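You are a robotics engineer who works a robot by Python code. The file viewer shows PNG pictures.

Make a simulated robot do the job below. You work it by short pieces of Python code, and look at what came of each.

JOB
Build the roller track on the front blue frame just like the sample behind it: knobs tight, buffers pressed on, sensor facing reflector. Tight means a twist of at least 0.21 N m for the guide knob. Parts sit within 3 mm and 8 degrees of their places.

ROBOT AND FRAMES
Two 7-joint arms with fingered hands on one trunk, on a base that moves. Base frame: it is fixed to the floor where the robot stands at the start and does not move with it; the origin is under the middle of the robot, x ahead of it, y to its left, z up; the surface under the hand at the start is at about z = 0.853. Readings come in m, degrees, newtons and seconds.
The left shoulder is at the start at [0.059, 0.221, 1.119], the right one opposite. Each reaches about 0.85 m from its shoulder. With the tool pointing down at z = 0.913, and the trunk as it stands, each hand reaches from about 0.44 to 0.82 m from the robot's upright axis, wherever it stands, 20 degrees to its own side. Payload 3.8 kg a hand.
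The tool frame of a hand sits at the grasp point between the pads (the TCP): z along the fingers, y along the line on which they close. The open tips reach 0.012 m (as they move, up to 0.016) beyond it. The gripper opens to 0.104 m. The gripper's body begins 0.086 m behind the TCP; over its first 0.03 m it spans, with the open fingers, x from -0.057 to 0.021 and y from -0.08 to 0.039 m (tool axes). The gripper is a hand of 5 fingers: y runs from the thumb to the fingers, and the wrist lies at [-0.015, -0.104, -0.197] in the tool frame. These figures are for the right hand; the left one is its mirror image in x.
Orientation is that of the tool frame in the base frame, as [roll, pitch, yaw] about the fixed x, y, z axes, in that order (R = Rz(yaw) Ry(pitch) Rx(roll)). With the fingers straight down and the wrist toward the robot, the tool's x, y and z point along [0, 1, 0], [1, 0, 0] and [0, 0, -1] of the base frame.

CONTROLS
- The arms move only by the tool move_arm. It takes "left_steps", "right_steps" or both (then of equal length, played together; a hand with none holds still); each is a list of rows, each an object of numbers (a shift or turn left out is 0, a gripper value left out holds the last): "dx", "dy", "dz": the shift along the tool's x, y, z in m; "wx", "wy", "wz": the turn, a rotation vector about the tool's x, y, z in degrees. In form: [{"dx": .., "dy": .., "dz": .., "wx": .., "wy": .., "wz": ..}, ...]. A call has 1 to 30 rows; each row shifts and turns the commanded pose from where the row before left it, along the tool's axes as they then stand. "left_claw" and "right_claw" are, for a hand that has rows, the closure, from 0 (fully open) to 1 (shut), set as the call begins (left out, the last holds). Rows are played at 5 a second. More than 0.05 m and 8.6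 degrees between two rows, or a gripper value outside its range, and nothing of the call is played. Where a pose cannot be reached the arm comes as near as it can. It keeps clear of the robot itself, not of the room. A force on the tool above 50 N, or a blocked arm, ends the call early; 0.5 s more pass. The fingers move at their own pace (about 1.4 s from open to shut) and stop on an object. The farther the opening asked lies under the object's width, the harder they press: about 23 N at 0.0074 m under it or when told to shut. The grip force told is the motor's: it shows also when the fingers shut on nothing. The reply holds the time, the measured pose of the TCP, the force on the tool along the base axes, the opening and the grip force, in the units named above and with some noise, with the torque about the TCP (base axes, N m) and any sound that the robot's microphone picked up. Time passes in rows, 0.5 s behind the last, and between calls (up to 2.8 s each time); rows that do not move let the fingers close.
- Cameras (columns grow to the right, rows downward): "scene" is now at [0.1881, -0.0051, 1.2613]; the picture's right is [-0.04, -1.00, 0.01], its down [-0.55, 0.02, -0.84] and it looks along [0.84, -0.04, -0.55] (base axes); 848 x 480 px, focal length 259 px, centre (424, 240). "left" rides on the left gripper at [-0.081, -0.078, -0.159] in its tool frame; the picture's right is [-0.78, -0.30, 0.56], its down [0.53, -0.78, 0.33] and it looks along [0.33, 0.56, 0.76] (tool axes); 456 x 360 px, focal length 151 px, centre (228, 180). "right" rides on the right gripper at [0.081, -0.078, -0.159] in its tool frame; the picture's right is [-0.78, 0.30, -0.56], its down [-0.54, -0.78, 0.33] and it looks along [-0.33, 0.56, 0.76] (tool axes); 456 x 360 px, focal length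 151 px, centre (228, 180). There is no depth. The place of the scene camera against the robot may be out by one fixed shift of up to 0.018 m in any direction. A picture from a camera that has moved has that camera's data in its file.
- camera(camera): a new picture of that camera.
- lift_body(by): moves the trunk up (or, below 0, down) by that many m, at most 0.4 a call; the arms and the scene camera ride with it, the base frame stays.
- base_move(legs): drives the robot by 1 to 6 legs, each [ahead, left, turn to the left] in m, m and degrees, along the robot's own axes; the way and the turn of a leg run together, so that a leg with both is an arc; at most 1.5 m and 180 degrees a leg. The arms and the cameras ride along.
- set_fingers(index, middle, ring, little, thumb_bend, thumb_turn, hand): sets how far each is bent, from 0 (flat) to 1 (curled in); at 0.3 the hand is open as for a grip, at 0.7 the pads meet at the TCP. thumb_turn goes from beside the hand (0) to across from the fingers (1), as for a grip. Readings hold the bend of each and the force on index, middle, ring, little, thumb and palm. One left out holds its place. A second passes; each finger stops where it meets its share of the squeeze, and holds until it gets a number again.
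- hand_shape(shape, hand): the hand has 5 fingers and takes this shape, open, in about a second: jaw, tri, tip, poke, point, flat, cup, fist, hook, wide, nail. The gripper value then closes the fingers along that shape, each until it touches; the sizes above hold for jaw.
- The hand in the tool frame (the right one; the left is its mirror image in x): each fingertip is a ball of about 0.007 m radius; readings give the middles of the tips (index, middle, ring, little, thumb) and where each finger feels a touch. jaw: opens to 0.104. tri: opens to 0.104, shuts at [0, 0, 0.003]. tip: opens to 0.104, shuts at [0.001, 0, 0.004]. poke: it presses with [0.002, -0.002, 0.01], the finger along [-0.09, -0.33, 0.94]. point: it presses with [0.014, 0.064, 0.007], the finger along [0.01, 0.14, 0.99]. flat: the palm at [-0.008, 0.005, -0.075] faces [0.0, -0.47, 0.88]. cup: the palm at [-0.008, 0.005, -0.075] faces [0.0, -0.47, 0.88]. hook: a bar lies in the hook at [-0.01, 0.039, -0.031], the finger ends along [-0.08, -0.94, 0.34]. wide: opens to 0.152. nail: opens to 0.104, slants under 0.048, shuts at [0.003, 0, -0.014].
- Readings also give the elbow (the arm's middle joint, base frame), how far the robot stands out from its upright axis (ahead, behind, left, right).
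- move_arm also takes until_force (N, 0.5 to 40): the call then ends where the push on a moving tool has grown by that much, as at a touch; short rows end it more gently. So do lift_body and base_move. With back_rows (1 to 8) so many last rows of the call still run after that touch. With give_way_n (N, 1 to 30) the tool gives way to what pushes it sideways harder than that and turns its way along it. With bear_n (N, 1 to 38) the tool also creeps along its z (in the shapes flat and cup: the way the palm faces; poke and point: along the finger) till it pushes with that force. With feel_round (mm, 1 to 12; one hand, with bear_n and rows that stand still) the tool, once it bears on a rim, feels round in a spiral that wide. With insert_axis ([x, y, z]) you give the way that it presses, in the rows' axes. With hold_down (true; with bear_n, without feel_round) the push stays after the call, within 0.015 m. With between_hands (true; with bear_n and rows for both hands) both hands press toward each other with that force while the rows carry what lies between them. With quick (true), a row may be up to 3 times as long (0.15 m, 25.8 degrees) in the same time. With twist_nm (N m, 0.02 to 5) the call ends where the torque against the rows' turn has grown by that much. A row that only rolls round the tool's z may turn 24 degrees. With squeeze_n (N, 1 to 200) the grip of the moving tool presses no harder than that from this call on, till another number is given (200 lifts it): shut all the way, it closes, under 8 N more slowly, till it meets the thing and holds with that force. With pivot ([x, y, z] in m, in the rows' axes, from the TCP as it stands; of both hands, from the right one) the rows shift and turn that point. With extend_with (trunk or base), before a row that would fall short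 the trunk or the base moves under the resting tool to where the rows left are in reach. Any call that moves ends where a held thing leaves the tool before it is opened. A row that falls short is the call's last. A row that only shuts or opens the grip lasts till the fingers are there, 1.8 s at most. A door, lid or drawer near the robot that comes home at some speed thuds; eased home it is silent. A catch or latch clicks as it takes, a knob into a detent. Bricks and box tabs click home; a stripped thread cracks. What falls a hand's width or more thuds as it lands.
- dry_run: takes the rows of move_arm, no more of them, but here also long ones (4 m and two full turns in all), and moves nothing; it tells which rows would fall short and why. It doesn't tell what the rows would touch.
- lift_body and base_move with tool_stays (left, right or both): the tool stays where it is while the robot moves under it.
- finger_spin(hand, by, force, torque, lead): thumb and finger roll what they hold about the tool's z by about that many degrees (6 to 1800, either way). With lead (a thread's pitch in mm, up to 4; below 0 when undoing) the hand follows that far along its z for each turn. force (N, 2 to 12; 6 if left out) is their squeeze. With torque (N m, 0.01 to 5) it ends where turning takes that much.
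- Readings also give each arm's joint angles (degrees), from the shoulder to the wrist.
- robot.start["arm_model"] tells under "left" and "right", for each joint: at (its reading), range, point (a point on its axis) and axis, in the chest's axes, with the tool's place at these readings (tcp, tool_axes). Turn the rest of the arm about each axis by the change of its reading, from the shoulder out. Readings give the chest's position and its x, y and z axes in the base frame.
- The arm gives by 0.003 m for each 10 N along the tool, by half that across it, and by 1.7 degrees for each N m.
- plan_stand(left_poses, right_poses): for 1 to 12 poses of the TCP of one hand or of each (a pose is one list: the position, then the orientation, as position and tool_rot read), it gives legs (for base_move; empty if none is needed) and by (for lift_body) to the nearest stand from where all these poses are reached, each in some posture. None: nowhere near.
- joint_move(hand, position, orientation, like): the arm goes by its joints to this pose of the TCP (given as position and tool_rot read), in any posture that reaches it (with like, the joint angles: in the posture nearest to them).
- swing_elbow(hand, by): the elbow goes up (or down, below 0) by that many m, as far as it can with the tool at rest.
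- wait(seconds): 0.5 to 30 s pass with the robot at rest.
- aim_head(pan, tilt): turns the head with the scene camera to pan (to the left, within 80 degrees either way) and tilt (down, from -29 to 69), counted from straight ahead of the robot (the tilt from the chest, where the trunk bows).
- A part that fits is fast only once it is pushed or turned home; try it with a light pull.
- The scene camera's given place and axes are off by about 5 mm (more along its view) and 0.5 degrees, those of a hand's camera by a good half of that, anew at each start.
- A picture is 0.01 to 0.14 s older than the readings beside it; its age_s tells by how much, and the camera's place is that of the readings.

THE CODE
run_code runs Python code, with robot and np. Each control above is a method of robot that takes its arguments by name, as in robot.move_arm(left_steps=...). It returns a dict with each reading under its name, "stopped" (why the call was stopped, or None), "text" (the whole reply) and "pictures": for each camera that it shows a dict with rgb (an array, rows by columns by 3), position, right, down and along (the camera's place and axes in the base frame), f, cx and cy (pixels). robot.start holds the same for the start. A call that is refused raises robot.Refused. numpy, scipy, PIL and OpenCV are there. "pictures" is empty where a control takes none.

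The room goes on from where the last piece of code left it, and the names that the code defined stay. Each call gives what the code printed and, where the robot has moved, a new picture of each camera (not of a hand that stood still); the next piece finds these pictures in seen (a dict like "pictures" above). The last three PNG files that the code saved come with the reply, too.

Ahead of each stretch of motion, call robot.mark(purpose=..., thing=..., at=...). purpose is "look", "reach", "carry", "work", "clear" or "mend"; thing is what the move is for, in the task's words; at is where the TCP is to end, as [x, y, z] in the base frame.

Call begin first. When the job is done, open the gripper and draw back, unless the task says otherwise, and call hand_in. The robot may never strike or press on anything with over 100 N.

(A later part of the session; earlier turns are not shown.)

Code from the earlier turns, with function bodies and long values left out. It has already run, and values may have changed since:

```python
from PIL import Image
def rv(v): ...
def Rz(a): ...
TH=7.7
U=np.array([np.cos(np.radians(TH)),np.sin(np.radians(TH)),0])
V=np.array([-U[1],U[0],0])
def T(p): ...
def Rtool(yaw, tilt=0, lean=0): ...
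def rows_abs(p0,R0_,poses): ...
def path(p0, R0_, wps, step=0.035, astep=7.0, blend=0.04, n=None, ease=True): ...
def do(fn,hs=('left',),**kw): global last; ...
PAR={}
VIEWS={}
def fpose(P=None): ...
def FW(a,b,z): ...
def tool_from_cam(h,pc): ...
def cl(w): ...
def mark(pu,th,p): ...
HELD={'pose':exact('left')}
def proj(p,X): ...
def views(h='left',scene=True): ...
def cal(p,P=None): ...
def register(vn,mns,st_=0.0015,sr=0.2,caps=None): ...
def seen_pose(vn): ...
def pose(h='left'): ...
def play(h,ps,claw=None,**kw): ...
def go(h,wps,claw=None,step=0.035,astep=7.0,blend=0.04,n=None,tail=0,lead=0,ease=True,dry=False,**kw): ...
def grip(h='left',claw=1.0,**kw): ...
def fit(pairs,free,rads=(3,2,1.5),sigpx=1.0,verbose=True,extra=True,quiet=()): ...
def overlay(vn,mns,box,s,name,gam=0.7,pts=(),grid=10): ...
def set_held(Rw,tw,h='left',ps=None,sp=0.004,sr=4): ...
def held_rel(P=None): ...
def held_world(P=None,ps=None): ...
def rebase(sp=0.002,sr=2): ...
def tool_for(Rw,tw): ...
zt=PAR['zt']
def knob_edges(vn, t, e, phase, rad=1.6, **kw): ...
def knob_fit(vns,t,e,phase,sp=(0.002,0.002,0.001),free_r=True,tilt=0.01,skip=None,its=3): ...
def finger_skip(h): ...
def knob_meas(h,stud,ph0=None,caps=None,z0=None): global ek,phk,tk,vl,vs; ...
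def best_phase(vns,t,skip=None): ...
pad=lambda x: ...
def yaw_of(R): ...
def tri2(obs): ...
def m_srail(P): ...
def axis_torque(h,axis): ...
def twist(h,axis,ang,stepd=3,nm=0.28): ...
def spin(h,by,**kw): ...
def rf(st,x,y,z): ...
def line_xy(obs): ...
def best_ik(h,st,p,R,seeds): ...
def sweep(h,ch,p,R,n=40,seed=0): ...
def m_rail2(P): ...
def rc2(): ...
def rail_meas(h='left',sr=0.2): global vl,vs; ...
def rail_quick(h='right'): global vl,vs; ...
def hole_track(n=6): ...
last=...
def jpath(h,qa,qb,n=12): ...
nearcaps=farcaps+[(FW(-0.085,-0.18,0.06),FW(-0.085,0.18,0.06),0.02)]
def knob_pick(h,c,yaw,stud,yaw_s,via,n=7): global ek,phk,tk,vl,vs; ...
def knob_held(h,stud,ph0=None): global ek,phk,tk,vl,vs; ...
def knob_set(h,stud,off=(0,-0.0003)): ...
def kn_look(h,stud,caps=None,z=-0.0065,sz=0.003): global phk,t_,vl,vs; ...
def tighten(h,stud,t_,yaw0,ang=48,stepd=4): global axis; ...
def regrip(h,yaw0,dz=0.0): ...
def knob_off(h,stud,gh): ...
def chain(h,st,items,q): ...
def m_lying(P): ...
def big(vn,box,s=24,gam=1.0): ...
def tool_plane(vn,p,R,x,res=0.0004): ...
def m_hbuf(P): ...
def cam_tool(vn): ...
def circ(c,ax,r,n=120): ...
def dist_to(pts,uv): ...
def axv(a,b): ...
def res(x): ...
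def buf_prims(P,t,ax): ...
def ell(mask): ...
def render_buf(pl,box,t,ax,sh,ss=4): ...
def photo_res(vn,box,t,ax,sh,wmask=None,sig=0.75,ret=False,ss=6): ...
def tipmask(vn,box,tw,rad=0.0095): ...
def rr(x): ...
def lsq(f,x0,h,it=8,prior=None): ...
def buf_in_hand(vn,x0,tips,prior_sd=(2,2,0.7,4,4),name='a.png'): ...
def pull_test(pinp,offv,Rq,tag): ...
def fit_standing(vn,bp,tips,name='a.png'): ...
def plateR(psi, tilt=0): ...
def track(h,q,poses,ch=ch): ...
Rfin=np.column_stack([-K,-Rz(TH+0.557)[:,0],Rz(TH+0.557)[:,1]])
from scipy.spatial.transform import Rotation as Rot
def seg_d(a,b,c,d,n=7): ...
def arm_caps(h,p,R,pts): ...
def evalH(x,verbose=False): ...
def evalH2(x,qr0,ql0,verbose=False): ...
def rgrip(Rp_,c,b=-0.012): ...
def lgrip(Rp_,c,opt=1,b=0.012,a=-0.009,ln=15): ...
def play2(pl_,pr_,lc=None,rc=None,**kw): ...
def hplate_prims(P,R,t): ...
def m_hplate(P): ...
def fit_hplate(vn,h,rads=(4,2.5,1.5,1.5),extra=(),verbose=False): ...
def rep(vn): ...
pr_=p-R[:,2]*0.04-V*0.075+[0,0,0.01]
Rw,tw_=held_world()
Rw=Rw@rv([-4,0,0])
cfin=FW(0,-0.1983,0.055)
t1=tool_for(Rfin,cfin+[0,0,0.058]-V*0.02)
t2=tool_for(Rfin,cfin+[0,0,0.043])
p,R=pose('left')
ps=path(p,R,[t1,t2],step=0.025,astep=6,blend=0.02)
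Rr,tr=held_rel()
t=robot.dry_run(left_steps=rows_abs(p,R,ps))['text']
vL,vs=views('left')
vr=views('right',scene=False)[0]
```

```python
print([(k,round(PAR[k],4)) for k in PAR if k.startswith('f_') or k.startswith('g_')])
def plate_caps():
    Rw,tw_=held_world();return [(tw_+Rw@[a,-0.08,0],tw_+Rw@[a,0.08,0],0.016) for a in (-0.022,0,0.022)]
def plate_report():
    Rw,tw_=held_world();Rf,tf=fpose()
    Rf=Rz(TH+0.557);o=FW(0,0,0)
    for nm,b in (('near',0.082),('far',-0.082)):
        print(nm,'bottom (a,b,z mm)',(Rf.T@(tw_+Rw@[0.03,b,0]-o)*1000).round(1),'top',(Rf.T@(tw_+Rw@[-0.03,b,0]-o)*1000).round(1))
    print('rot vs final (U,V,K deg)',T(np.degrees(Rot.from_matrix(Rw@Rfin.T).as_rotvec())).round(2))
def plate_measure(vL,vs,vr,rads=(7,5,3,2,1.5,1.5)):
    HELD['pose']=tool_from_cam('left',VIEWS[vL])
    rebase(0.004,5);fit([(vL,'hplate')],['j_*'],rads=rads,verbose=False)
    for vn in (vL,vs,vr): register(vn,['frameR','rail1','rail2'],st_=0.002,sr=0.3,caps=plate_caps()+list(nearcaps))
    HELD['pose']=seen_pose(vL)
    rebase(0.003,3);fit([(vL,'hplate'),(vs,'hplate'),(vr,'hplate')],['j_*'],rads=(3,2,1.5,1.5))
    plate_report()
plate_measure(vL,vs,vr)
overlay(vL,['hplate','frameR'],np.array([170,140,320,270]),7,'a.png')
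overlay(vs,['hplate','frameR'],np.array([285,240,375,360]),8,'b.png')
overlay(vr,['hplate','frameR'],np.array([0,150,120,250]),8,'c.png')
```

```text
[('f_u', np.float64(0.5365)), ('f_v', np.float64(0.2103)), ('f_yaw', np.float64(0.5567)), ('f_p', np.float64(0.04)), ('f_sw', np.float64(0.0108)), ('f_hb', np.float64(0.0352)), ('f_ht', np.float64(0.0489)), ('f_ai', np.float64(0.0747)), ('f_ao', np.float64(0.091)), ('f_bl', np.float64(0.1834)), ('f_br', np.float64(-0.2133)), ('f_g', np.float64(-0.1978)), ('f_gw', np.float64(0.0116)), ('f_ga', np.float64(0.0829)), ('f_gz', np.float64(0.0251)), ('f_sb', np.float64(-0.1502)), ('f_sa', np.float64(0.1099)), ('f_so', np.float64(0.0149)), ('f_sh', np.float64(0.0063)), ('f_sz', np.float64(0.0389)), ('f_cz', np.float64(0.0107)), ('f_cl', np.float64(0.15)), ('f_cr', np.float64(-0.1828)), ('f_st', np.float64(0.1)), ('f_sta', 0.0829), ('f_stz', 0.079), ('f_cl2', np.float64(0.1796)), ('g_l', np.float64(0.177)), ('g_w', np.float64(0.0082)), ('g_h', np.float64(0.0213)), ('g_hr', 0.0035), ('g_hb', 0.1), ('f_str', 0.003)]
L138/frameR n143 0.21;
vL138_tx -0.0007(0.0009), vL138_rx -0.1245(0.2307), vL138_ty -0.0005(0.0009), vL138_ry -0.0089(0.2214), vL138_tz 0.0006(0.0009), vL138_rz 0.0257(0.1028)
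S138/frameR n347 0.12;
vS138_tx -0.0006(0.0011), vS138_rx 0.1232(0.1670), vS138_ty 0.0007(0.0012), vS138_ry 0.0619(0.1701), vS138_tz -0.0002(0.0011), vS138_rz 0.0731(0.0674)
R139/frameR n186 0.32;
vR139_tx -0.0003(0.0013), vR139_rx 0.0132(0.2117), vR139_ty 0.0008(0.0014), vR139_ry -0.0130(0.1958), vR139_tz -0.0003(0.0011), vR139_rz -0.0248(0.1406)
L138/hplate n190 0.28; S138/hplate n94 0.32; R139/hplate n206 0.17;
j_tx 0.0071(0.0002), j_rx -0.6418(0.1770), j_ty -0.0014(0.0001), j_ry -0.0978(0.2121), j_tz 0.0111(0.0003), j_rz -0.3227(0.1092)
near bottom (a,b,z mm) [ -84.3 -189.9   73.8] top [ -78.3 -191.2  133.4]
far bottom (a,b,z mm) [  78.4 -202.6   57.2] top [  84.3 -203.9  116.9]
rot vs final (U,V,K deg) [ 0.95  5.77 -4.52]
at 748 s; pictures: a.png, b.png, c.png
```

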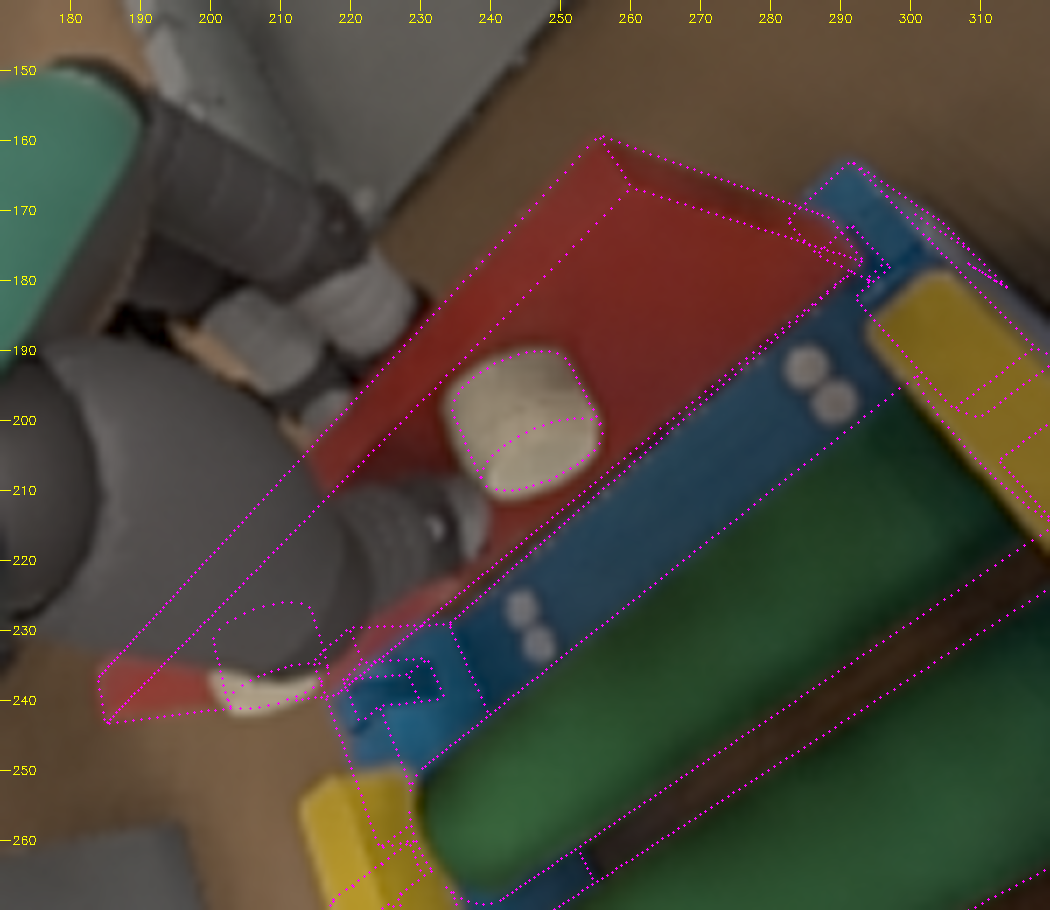

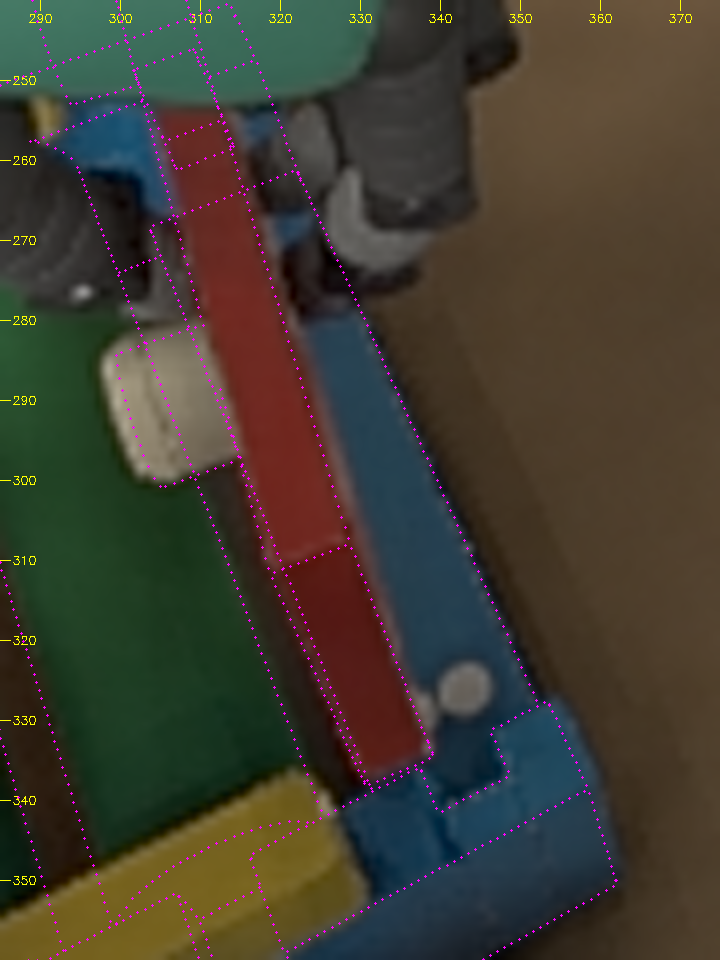

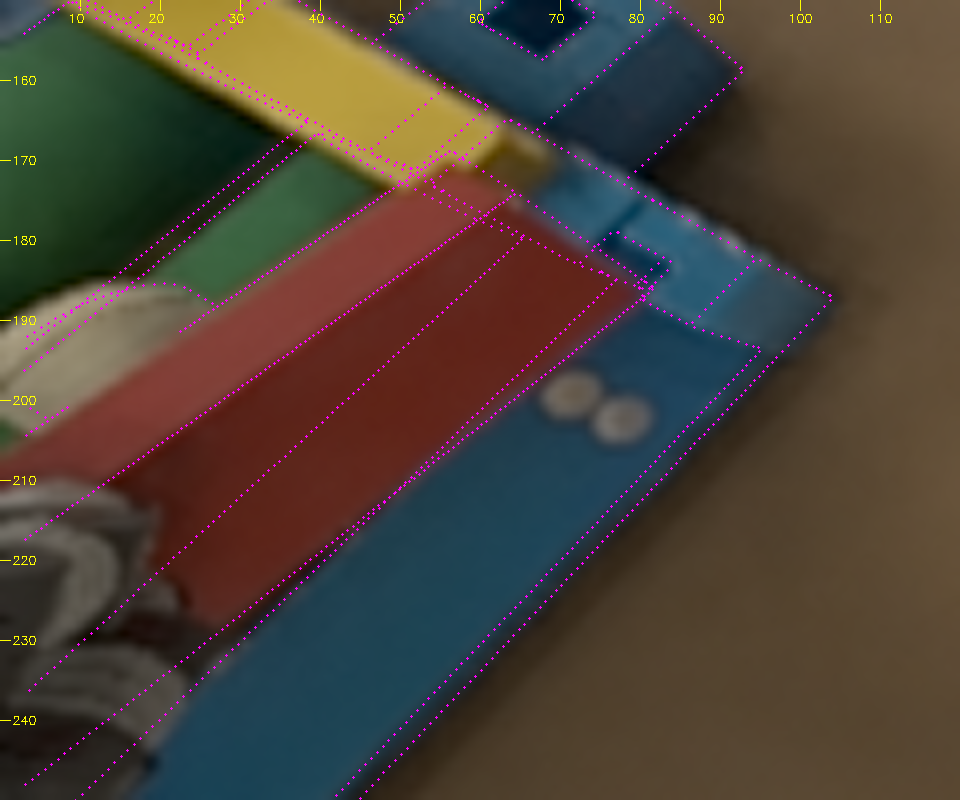

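```python
ims=[]
for vn in ('R96','R97'):
    pl=cal(VIEWS[vn]);row=[]
    for s_ in (-1,1):
        c=proj(pl,FW(s_*0.079,-0.198,0.049))[0];b_=np.array([c[0]-22,c[1]-20,c[0]+22,c[1]+20]).round().astype(int)
        b_[[0,2]]+=max(0,-b_[0]);b_[[1,3]]+=max(0,-b_[1])
        pts=[FW(s_*a,PAR['f_g']+db*PAR['f_gw']/2,PAR['f_ht']) for a in (PAR['f_ai'],PAR['f_ga']) for db in (-1,1)]
        row.append(overlay(vn,[],b_,13,None,pts=pts,gam=0.6))
    ims.append(np.hstack(row))
Image.fromarray(np.vstack(ims)).save('a.png')
```

```text
at 748 s; pictures: a.png
```

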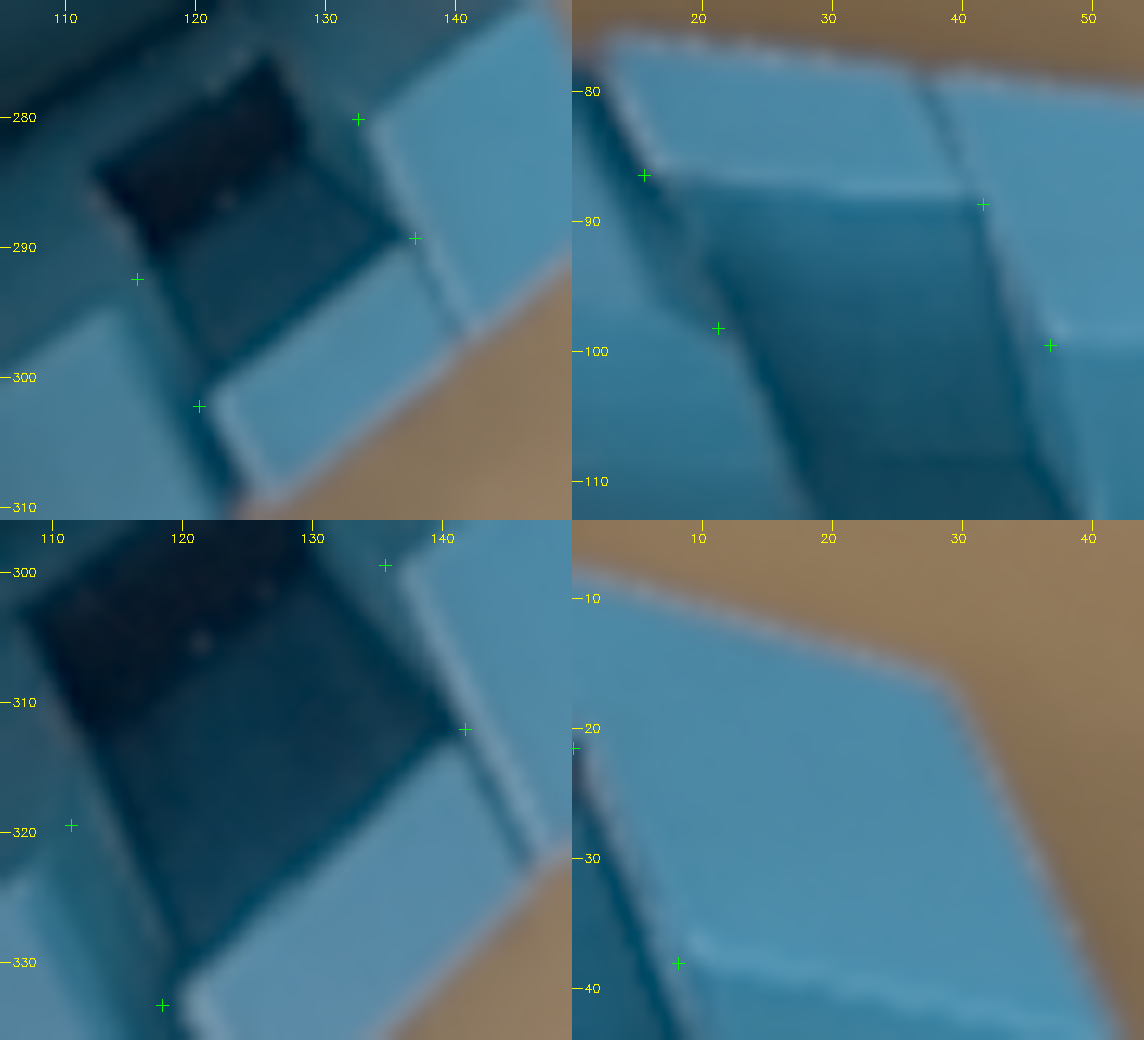

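```python
cfin=FW(0,-0.198,0.055)
def left_target(Rw,cw):
    # commanded pose that moves the seen plate pose onto (Rw,cw)
    ps_,Rs_=HELD['pose'];pt,Rt=tool_for(Rw,cw);p,R=pose('left')
    return p+(pt-ps_),Rt@Rs_.T@R
t2=left_target(Rfin,cfin+[0,0,0.031])
mark('carry','end stop plate with the buffers',left_target(Rfin,cfin)[0])
go('left',[t2],step=0.004,astep=1.5,tail=3)
print(last['left_fingertips'],last['left_grip_width'],last['left_finger forces'],last.get('left_touch'))
vL,vs=views('left');vr=views('right',scene=False)[0]
plate_measure(vL,vs,vr,rads=(4,3,2,1.5))
overlay(vL,['hplate','frameR'],np.array([170,140,320,270]),7,'a.png')
overlay(vs,['hplate','frameR'],np.array([285,240,375,360]),8,'b.png')
overlay(vr,['hplate','frameR'],np.array([0,150,120,250]),8,'c.png')
```

```text
t 750.5 stopped: None
left uvz [0.5288 0.0105 0.9496] rpy [-179.7, -17.2, 6.2] F [0.0, -0.5, -0.6] Tq [0.04, 0.04, 0.0] w 0.0045 g 23.6 ff [12.7, 4.7, 2.9, 0.1, 20.3, 0.0]
   q [107.5, 39.3, -91.7, 133.8, 76.8, -52.4, 3.9] elbow [0.483 0.445 1.151]
   extra {'left_mean force': [0.13, 0.19, -0.2], 'left_touch': [[-0.006, 0.0056, 0.0028], [0.0099, 0.0048, 0.0038], [0.027, 0.0027, 0.0016], None, [0.0009, -0.0047, 0.0028]], 'right_mean force': [0.06, -0.25, -0.27], "left joints allow a turn about the tool's z of": [190.0, -140.0]}
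   trk [0.5287 0.0109 0.9492] innov [ 0.5 -0.6 -0.5] [-0.26  0.38  0.14]
[[-0.005, 0.0099, 0.0038], [0.0105, 0.0097, 0.004], [0.0275, 0.0078, 0.0007], [0.0411, 0.0073, -0.0128], [-0.0004, -0.0091, 0.0026]] 0.0045 [12.7, 4.7, 2.9, 0.1, 20.3, 0.0] [[-0.006, 0.0056, 0.0028], [0.0099, 0.0048, 0.0038], [0.027, 0.0027, 0.0016], None, [0.0009, -0.0047, 0.0028]]
L140/frameR n162 0.23;
vL140_tx -0.0000(0.0007), vL140_rx -0.0348(0.2246), vL140_ty 0.0010(0.0008), vL140_ry 0.0274(0.2122), vL140_tz 0.0000(0.0009), vL140_rz 0.0231(0.0999)
S140/frameR n204 0.11;
vS140_tx -0.0005(0.0012), vS140_rx 0.1287(0.1988), vS140_ty 0.0010(0.0013), vS140_ry 0.0829(0.1830), vS140_tz -0.0006(0.0016), vS140_rz 0.0237(0.1363)
R141/frameR n193 0.19;
vR141_tx -0.0002(0.0013), vR141_rx 0.0416(0.2112), vR141_ty 0.0007(0.0013), vR141_ry -0.0554(0.2006), vR141_tz -0.0003(0.0012), vR141_rz 0.0633(0.1347)
L140/hplate n200 0.32; S140/hplate n90 0.42; R141/hplate n186 0.31;
j_tx 0.0073(0.0002), j_rx -1.6491(0.1974), j_ty -0.0020(0.0001), j_ry -0.5061(0.2176), j_tz 0.0107(0.0002), j_rz -1.3503(0.1217)
near bottom (a,b,z mm) [ -80.6 -202.5   56.7] top [ -80.6 -201.2  116.7]
far bottom (a,b,z mm) [  83.1 -193.5   56.5] top [  83.1 -192.2  116.5]
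rot vs final (U,V,K deg) [-1.2   0.03  3.15]
at 751 s; pictures: scene, left, a.png, b.png, c.png
```

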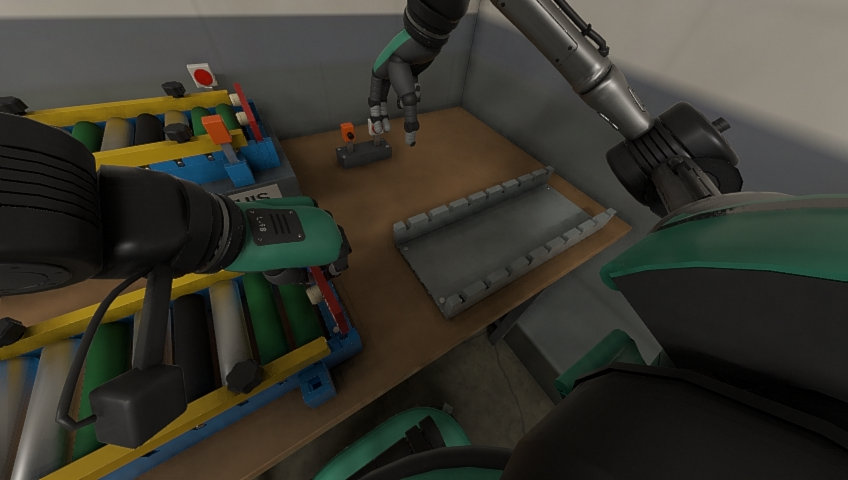

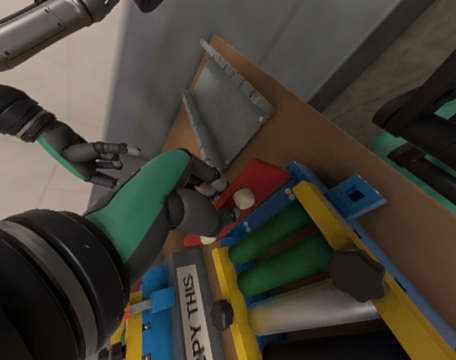

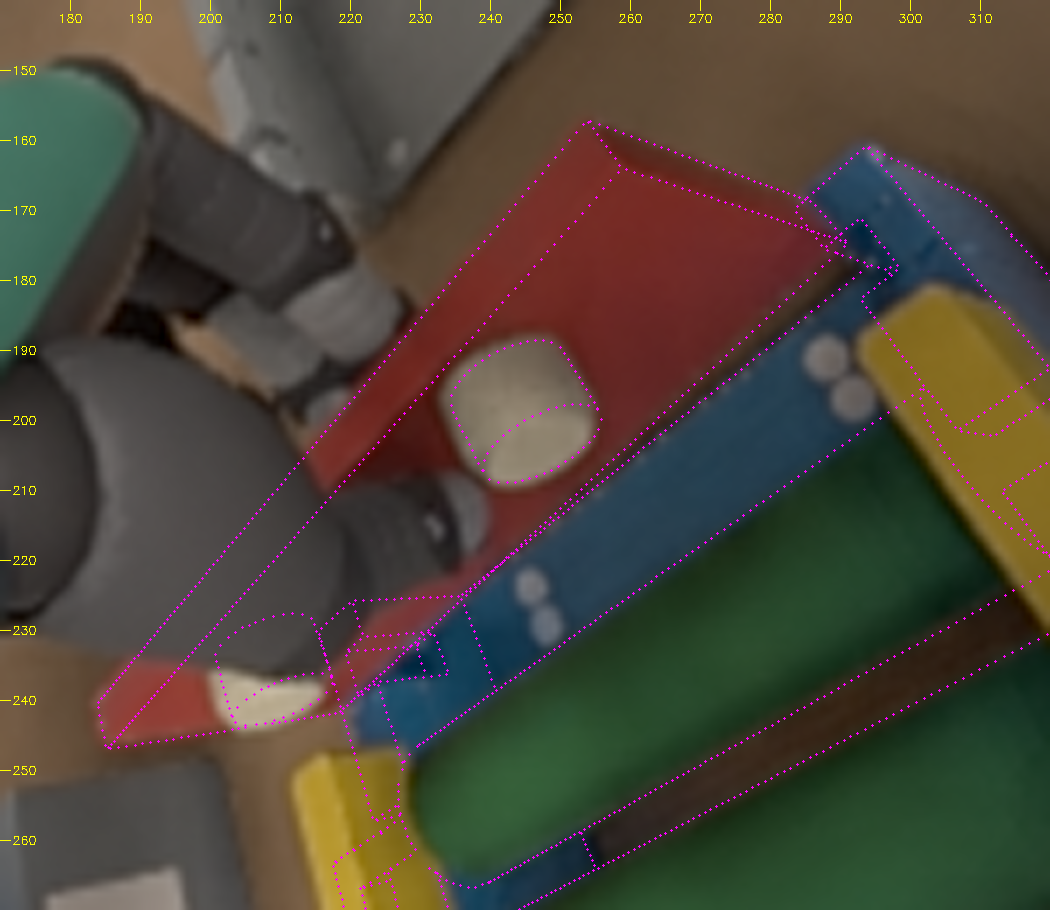

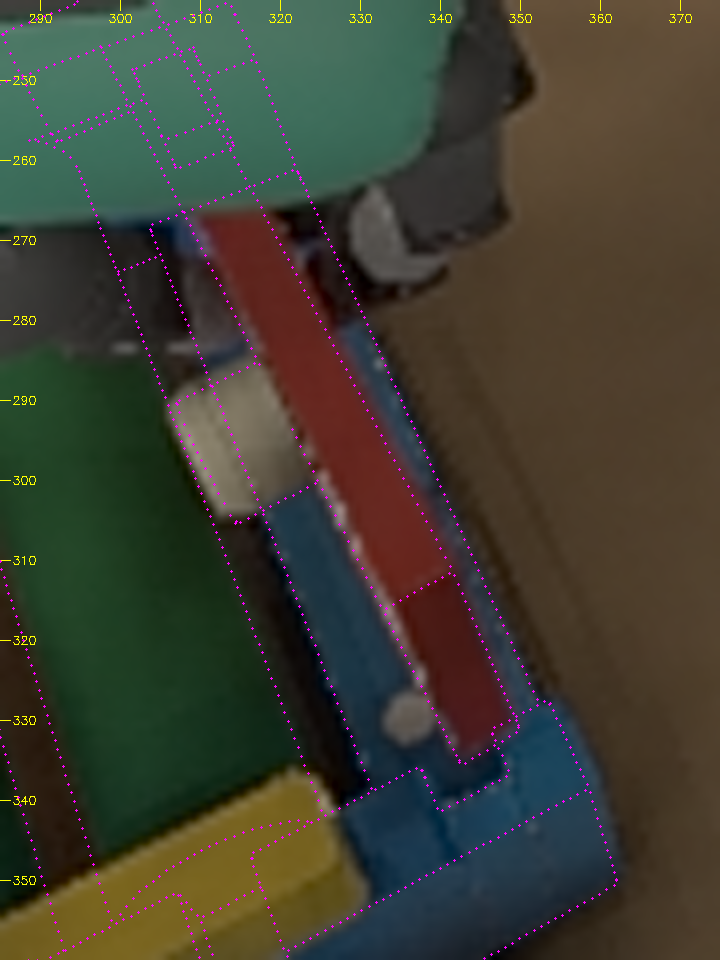

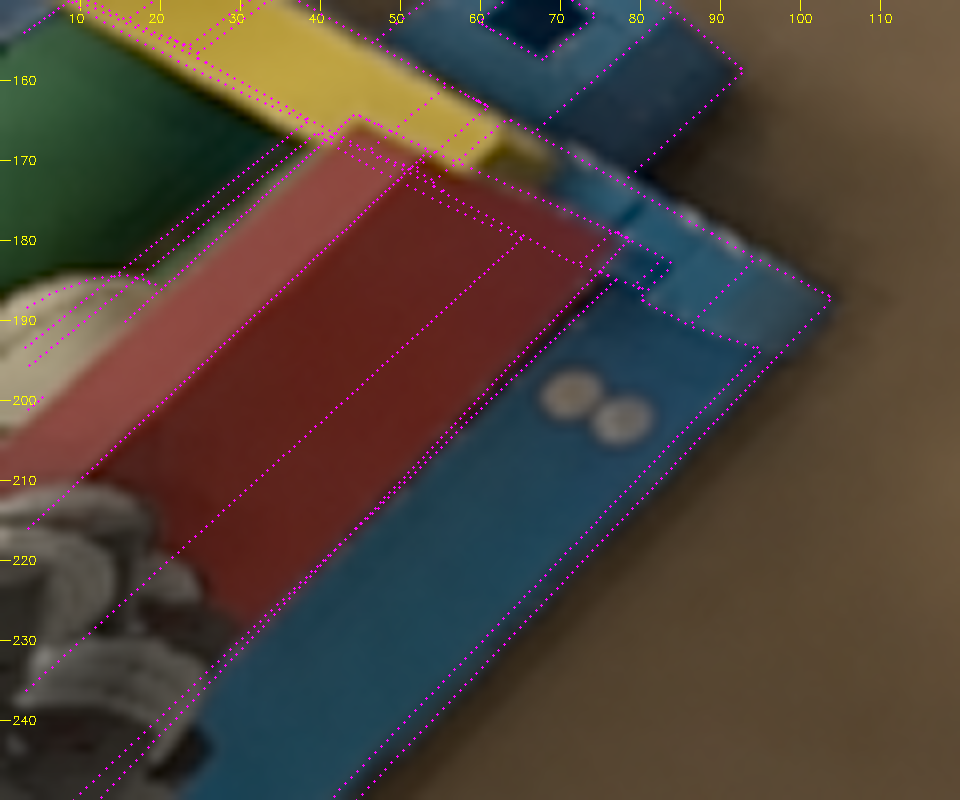

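```python
import io,contextlib
def quiet(f,*a,**k):
    with contextlib.redirect_stdout(io.StringIO()): return f(*a,**k)
def plate_look(rads=(5,3,2,1.5)):
    global vL,vs,vr
    vL,vs=views('left');vr=views('right',scene=False)[0]
    quiet(plate_measure,vL,vs,vr,rads=rads);plate_report()
for i in range(3):
    quiet(do,'wait',hs=('left',),seconds=0.6);print(last['clock'],last['left_finger forces'],last['left_fingertips'])
    plate_look()
```

```text
751.1 [12.7, 4.7, 2.8, 0.0, 20.4, 0.1] [[-0.005, 0.0099, 0.0038], [0.0105, 0.0097, 0.004], [0.0275, 0.0078, 0.0007], [0.0411, 0.0073, -0.0128], [-0.0004, -0.0091, 0.0026]]
near bottom (a,b,z mm) [ -80.3 -202.5   56.7] top [ -80.3 -201.2  116.7]
far bottom (a,b,z mm) [  83.4 -193.4   56.5] top [  83.4 -192.2  116.5]
rot vs final (U,V,K deg) [-1.2   0.02  3.17]
751.7 [12.7, 4.7, 2.8, 0.0, 20.4, 0.1] [[-0.005, 0.0099, 0.0038], [0.0105, 0.0097, 0.004], [0.0275, 0.0078, 0.0007], [0.0411, 0.0073, -0.0128], [-0.0004, -0.0091, 0.0026]]
near bottom (a,b,z mm) [ -80.5 -202.6   56.7] top [ -80.5 -201.2  116.7]
far bottom (a,b,z mm) [  83.3 -193.5   56.5] top [  83.3 -192.2  116.5]
rot vs final (U,V,K deg) [-1.24  0.02  3.18]
752.3 [12.7, 4.8, 2.9, 0.0, 20.4, 0.0] [[-0.005, 0.0099, 0.0038], [0.0105, 0.0097, 0.004], [0.0275, 0.0078, 0.0007], [0.0411, 0.0073, -0.0128], [-0.0004, -0.0091, 0.0026]]
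near bottom (a,b,z mm) [ -80.5 -202.5   56.7] top [ -80.5 -201.3  116.7]
far bottom (a,b,z mm) [  83.2 -193.5   56.6] top [  83.2 -192.2  116.6]
rot vs final (U,V,K deg) [-1.22  0.    3.17]
at 752 s; pictures: scene
```

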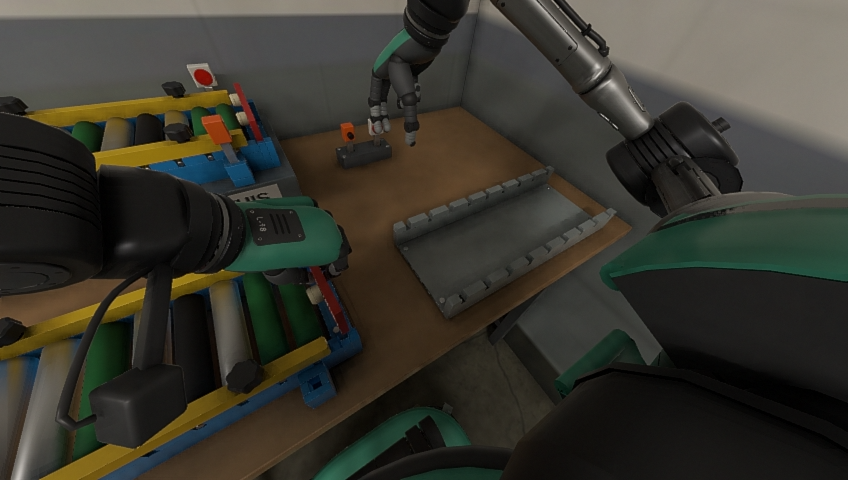

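```python
t2=left_target(Rfin,cfin+[0,0,0.0275])
go('left',[t2],step=0.002,astep=0.9,tail=2)
print(last['left_fingertips'],last['left_finger forces'])
plate_look()
overlay(vs,['hplate','frameR'],np.array([305,270,375,360]),10,'b.png')
overlay(vr,['hplate'],np.array([30,155,110,215]),12,'c.png')
```

```text
t 754.0 stopped: None
left uvz [0.5268 0.0106 0.944 ] rpy [-178.5, -17.6, 2.7] F [0.0, -0.5, -0.7] Tq [0.0, 0.04, -0.03] w 0.0045 g 22.9 ff [13.3, 4.4, 3.6, 0.0, 21.4, 0.0]
   q [107.3, 38.9, -92.0, 133.2, 78.5, -52.3, -0.3] elbow [0.482 0.443 1.149]
   extra {'left_mean force': [0.18, 0.34, 0.27], 'left_touch': [[-0.0082, 0.0065, 0.003], [0.0112, 0.0041, 0.0027], [0.0283, 0.0031, 0.0011], None, [0.0002, -0.0052, 0.0027]], 'right_mean force': [-0.11, -0.08, -0.3], "left joints allow a turn about the tool's z of": [190.0, -140.0]}
   trk [0.5272 0.0107 0.945 ] innov [-0.1  0.6 -0.1] [-0.3  -0.13  0.15]
[[-0.0071, 0.0097, 0.0035], [0.0112, 0.0091, 0.0029], [0.0278, 0.0081, 0.0007], [0.0411, 0.0073, -0.0128], [-0.0004, -0.0091, 0.0026]] [13.3, 4.4, 3.6, 0.0, 21.4, 0.0]
near bottom (a,b,z mm) [ -82.5 -197.9   51.9] top [ -82.8 -197.5  111.9]
far bottom (a,b,z mm) [  81.5 -198.    53. ] top [  81.2 -197.7  113. ]
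rot vs final (U,V,K deg) [-0.37 -0.37 -0.06]
at 754 s; pictures: scene, left, b.png, c.png
```

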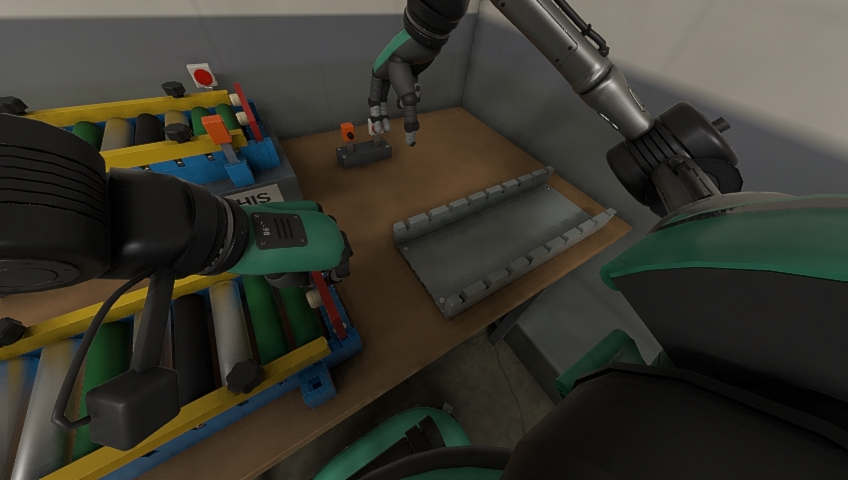

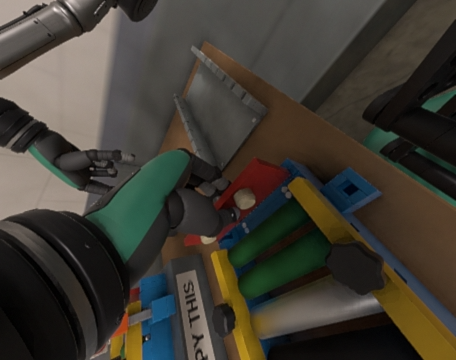

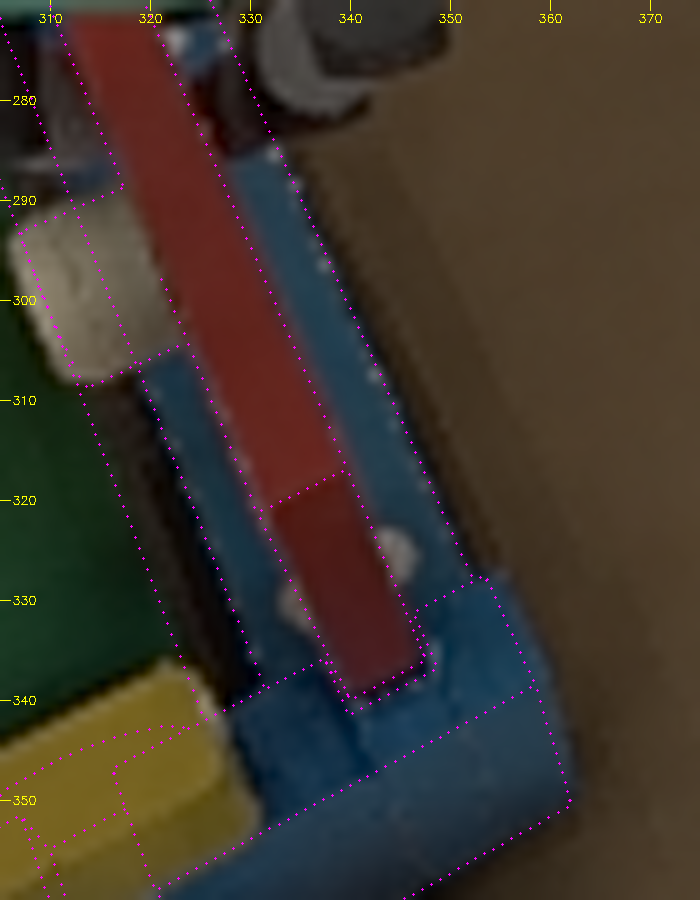

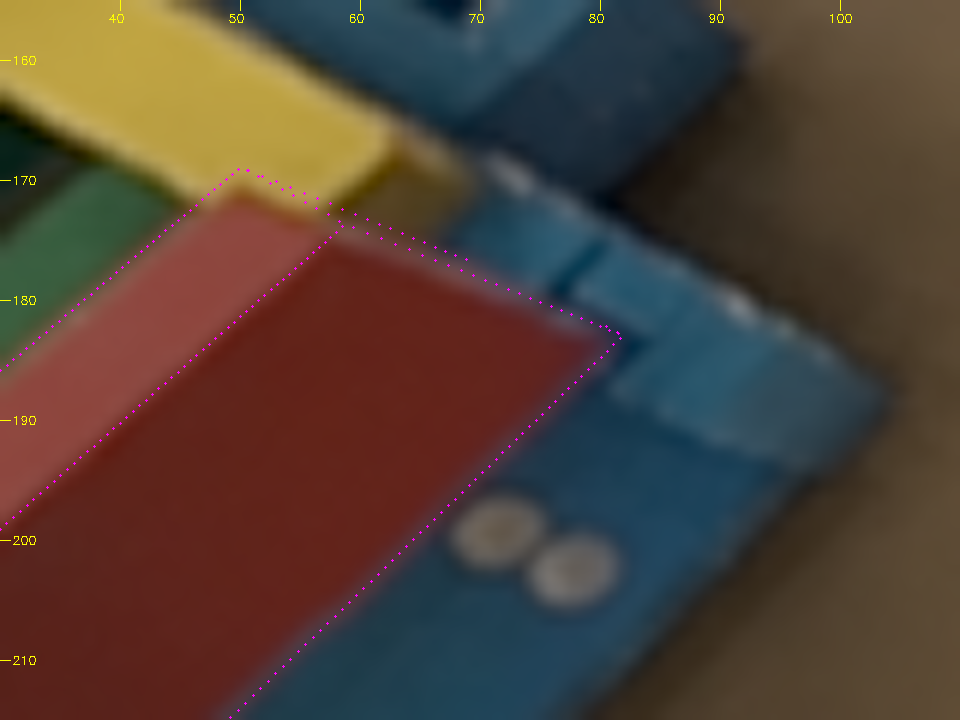

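```python
p,R=pose('left')
d=U*0.0006-V*0.0001
mark('carry','end stop plate with the buffers',p+d-[0,0,0.0275])
r=go('left',[(p+d-[0,0,0.002],R),(p+d-[0,0,0.033],R)],step=0.0025,blend=0.001,until_force=5,ease=False,tail=1)
print(last['left_fingertips'],last['left_finger forces'])
plate_look()
overlay(vs,['hplate','frameR'],np.array([305,270,375,360]),10,'b.png')
overlay(vr,['hplate'],np.array([30,155,110,215]),12,'c.png')
```

```text
t 756.9 stopped: stopped in row 12 (left hand): the force on the tool changed by as much as was asked; the commanded pose now lies on the row's line, as far along as the tool got
left uvz [0.5263 0.0111 0.9255] rpy [-178.5, -17.7, 2.5] F [-1.3, 1.1, -0.4] Tq [0.08, -0.01, -0.1] w 0.0034 g 23.5 ff [11.4, 3.9, 4.0, 0.3, 21.0, 0.0]
   q [106.3, 38.7, -94.9, 133.4, 74.7, -50.5, 0.6] elbow [0.485 0.442 1.143]
   extra {'left_touch': [[-0.0038, 0.0056, 0.0041], [0.0107, 0.005, 0.0042], [0.0273, 0.003, 0.0], [0.0409, 0.0009, -0.0131], [0.002, -0.0044, 0.0028]], "left joints allow a turn about the tool's z of": [190.0, -140.0], 'stopped in row 12 (left hand)': "the force on the tool changed by as much as was asked; the commanded pose now lies on the row's line, as far along as the tool got"}
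   trk [0.5275 0.0111 0.9249] innov [-0.9  1.3 -0.6] [-0.25 -0.21 -0.09]
[[-0.0038, 0.0106, 0.0042], [0.0107, 0.0099, 0.004], [0.0285, 0.0077, 0.0002], [0.0411, 0.0073, -0.0128], [0.0004, -0.0096, 0.0026]] [11.4, 3.9, 4.0, 0.3, 21.0, 0.0]
near bottom (a,b,z mm) [ -74.9 -199.3   22.5] top [ -84.1 -198.8   81.8]
far bottom (a,b,z mm) [  87.2 -197.4   47.7] top [  77.9 -196.9  107. ]
rot vs final (U,V,K deg) [-0.43 -8.84  0.61]
at 757 s; pictures: scene, left, b.png, c.png
```

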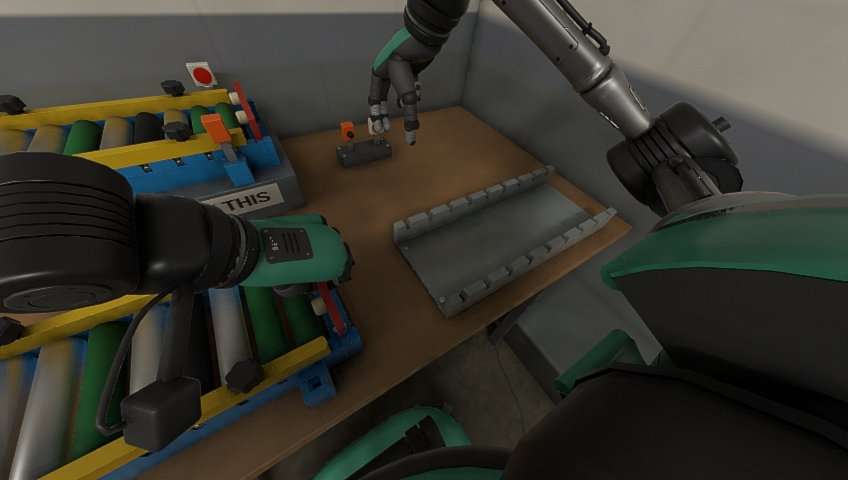

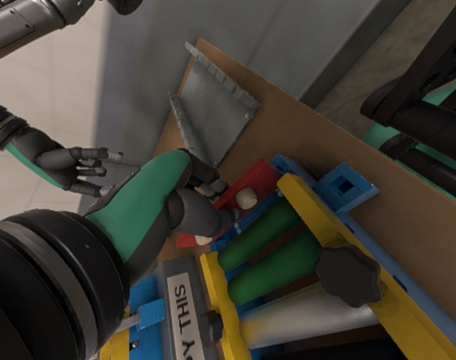

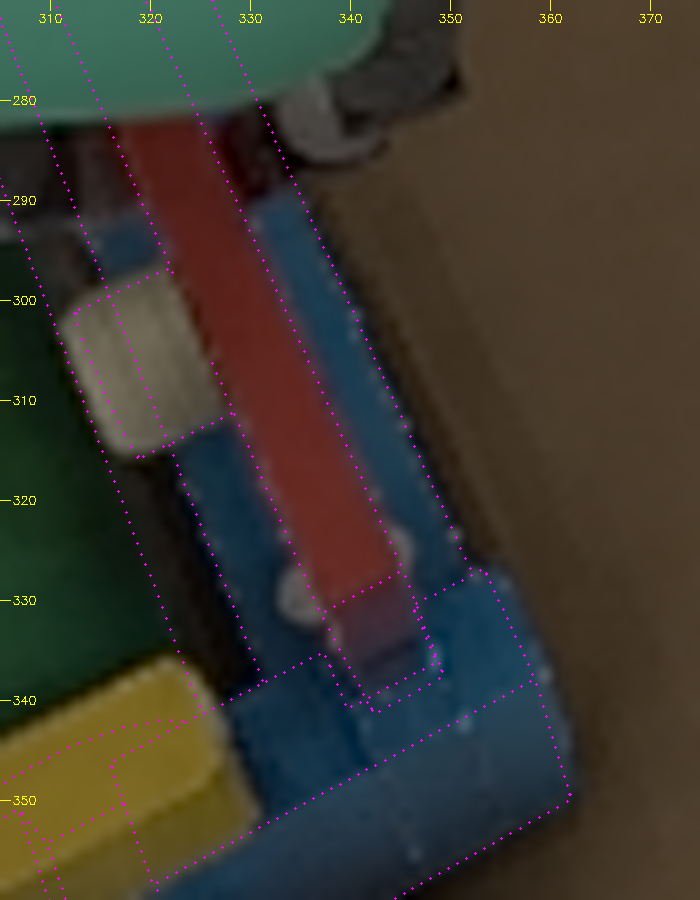

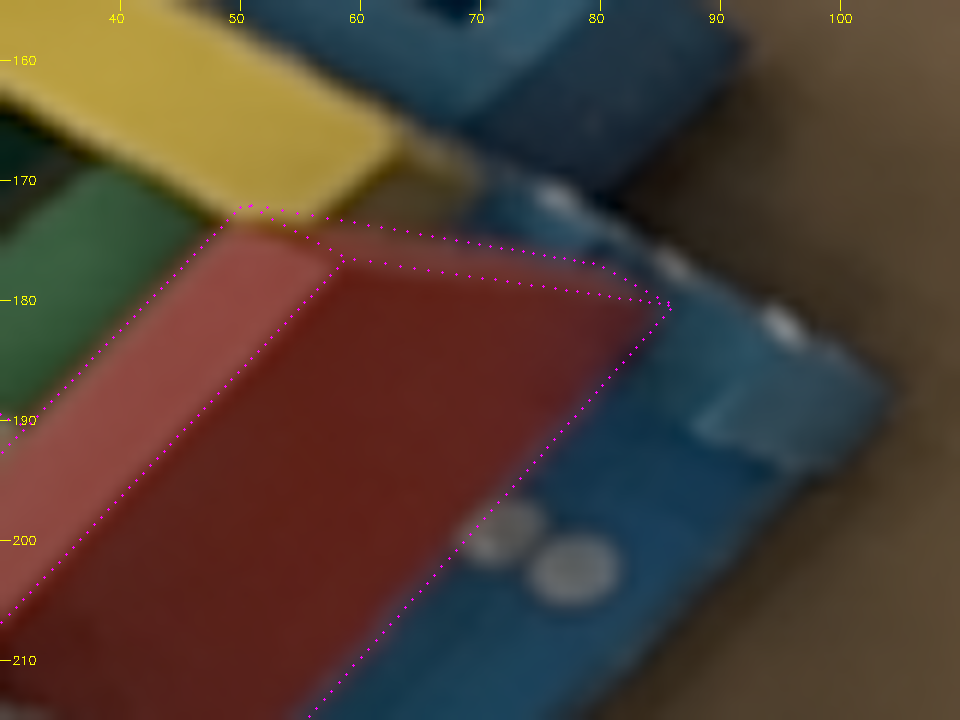

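```python
Vf=Rz(TH+0.557)[:,1]
def plate_pose(th,af,zf,b=-0.198):
    Rw=Rot.from_rotvec(Vf*np.radians(th)).as_matrix()@Rfin
    return Rw,FW(af,b,zf)-Rw@[0.03,-0.082,0]
A=[left_target(*plate_pose(*x)) for x in ((-7.5,0.0862,0.0502),(-3.0,0.0812,0.0505))]
mark('mend','end stop plate with the buffers',A[-1][0])
r=go('left',A,step=0.002,astep=1.0,blend=0.002,until_force=6,tail=2)
print(last['left_fingertips'],last['left_finger forces'],last.get('left_mean force'))
plate_look()
overlay(vs,['hplate','frameR'],np.array([305,270,375,360]),10,'b.png')
overlay(vr,[],np.array([50,160,110,205]),16,'c.png',pts=[FW(0.0829,-0.198+s_*0.0054,0.0489) for s_ in (-1,1)])
overlay(vL,[],np.array([255,145,315,200]),16,'a.png',pts=[FW(-0.0829,-0.198+s_*0.0054,0.0489) for s_ in (-1,1)])
```

```text
t 760.0 stopped: None
left uvz [0.5236 0.0099 0.9374] rpy [-178.2, -12.0, 2.0] F [2.5, 0.2, 0.5] Tq [0.01, -0.03, -0.01] w 0.0033 g 23.1 ff [11.8, 4.4, 3.3, 0.1, 20.1, 0.0]
   q [106.4, 38.0, -92.1, 129.7, 85.7, -52.2, -4.6] elbow [0.483 0.437 1.145]
   extra {'left_mean force': [1.74, 0.44, 0.05], 'left_touch': [[-0.0068, 0.0064, 0.0045], [0.0097, 0.0045, 0.0047], [0.0273, 0.0027, -0.0002], None, [0.001, -0.005, 0.0029]], 'right_mean force': [0.31, 0.13, 0.22], "left joints allow a turn about the tool's z of": [180.0, -150.0]}
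   trk [0.5244 0.011  0.9374] innov [ 0.2 -0.8 -0.3] [ 0.11 -0.39  0.1 ]
[[-0.0061, 0.0099, 0.0037], [0.011, 0.0092, 0.0041], [0.0263, 0.0074, 0.0007], [0.0411, 0.0073, -0.0128], [0.0001, -0.0095, 0.0039]] [11.8, 4.4, 3.3, 0.1, 20.1, 0.0] [1.74, 0.44, 0.05]
near bottom (a,b,z mm) [ -82.5 -199.2   40.4] top [ -86.  -199.   100.3]
far bottom (a,b,z mm) [  81.3 -198.9   50.1] top [  77.7 -198.7  110. ]
rot vs final (U,V,K deg) [-0.13 -3.38  0.08]
at 760 s; pictures: scene, left, b.png, c.png, a.png
```

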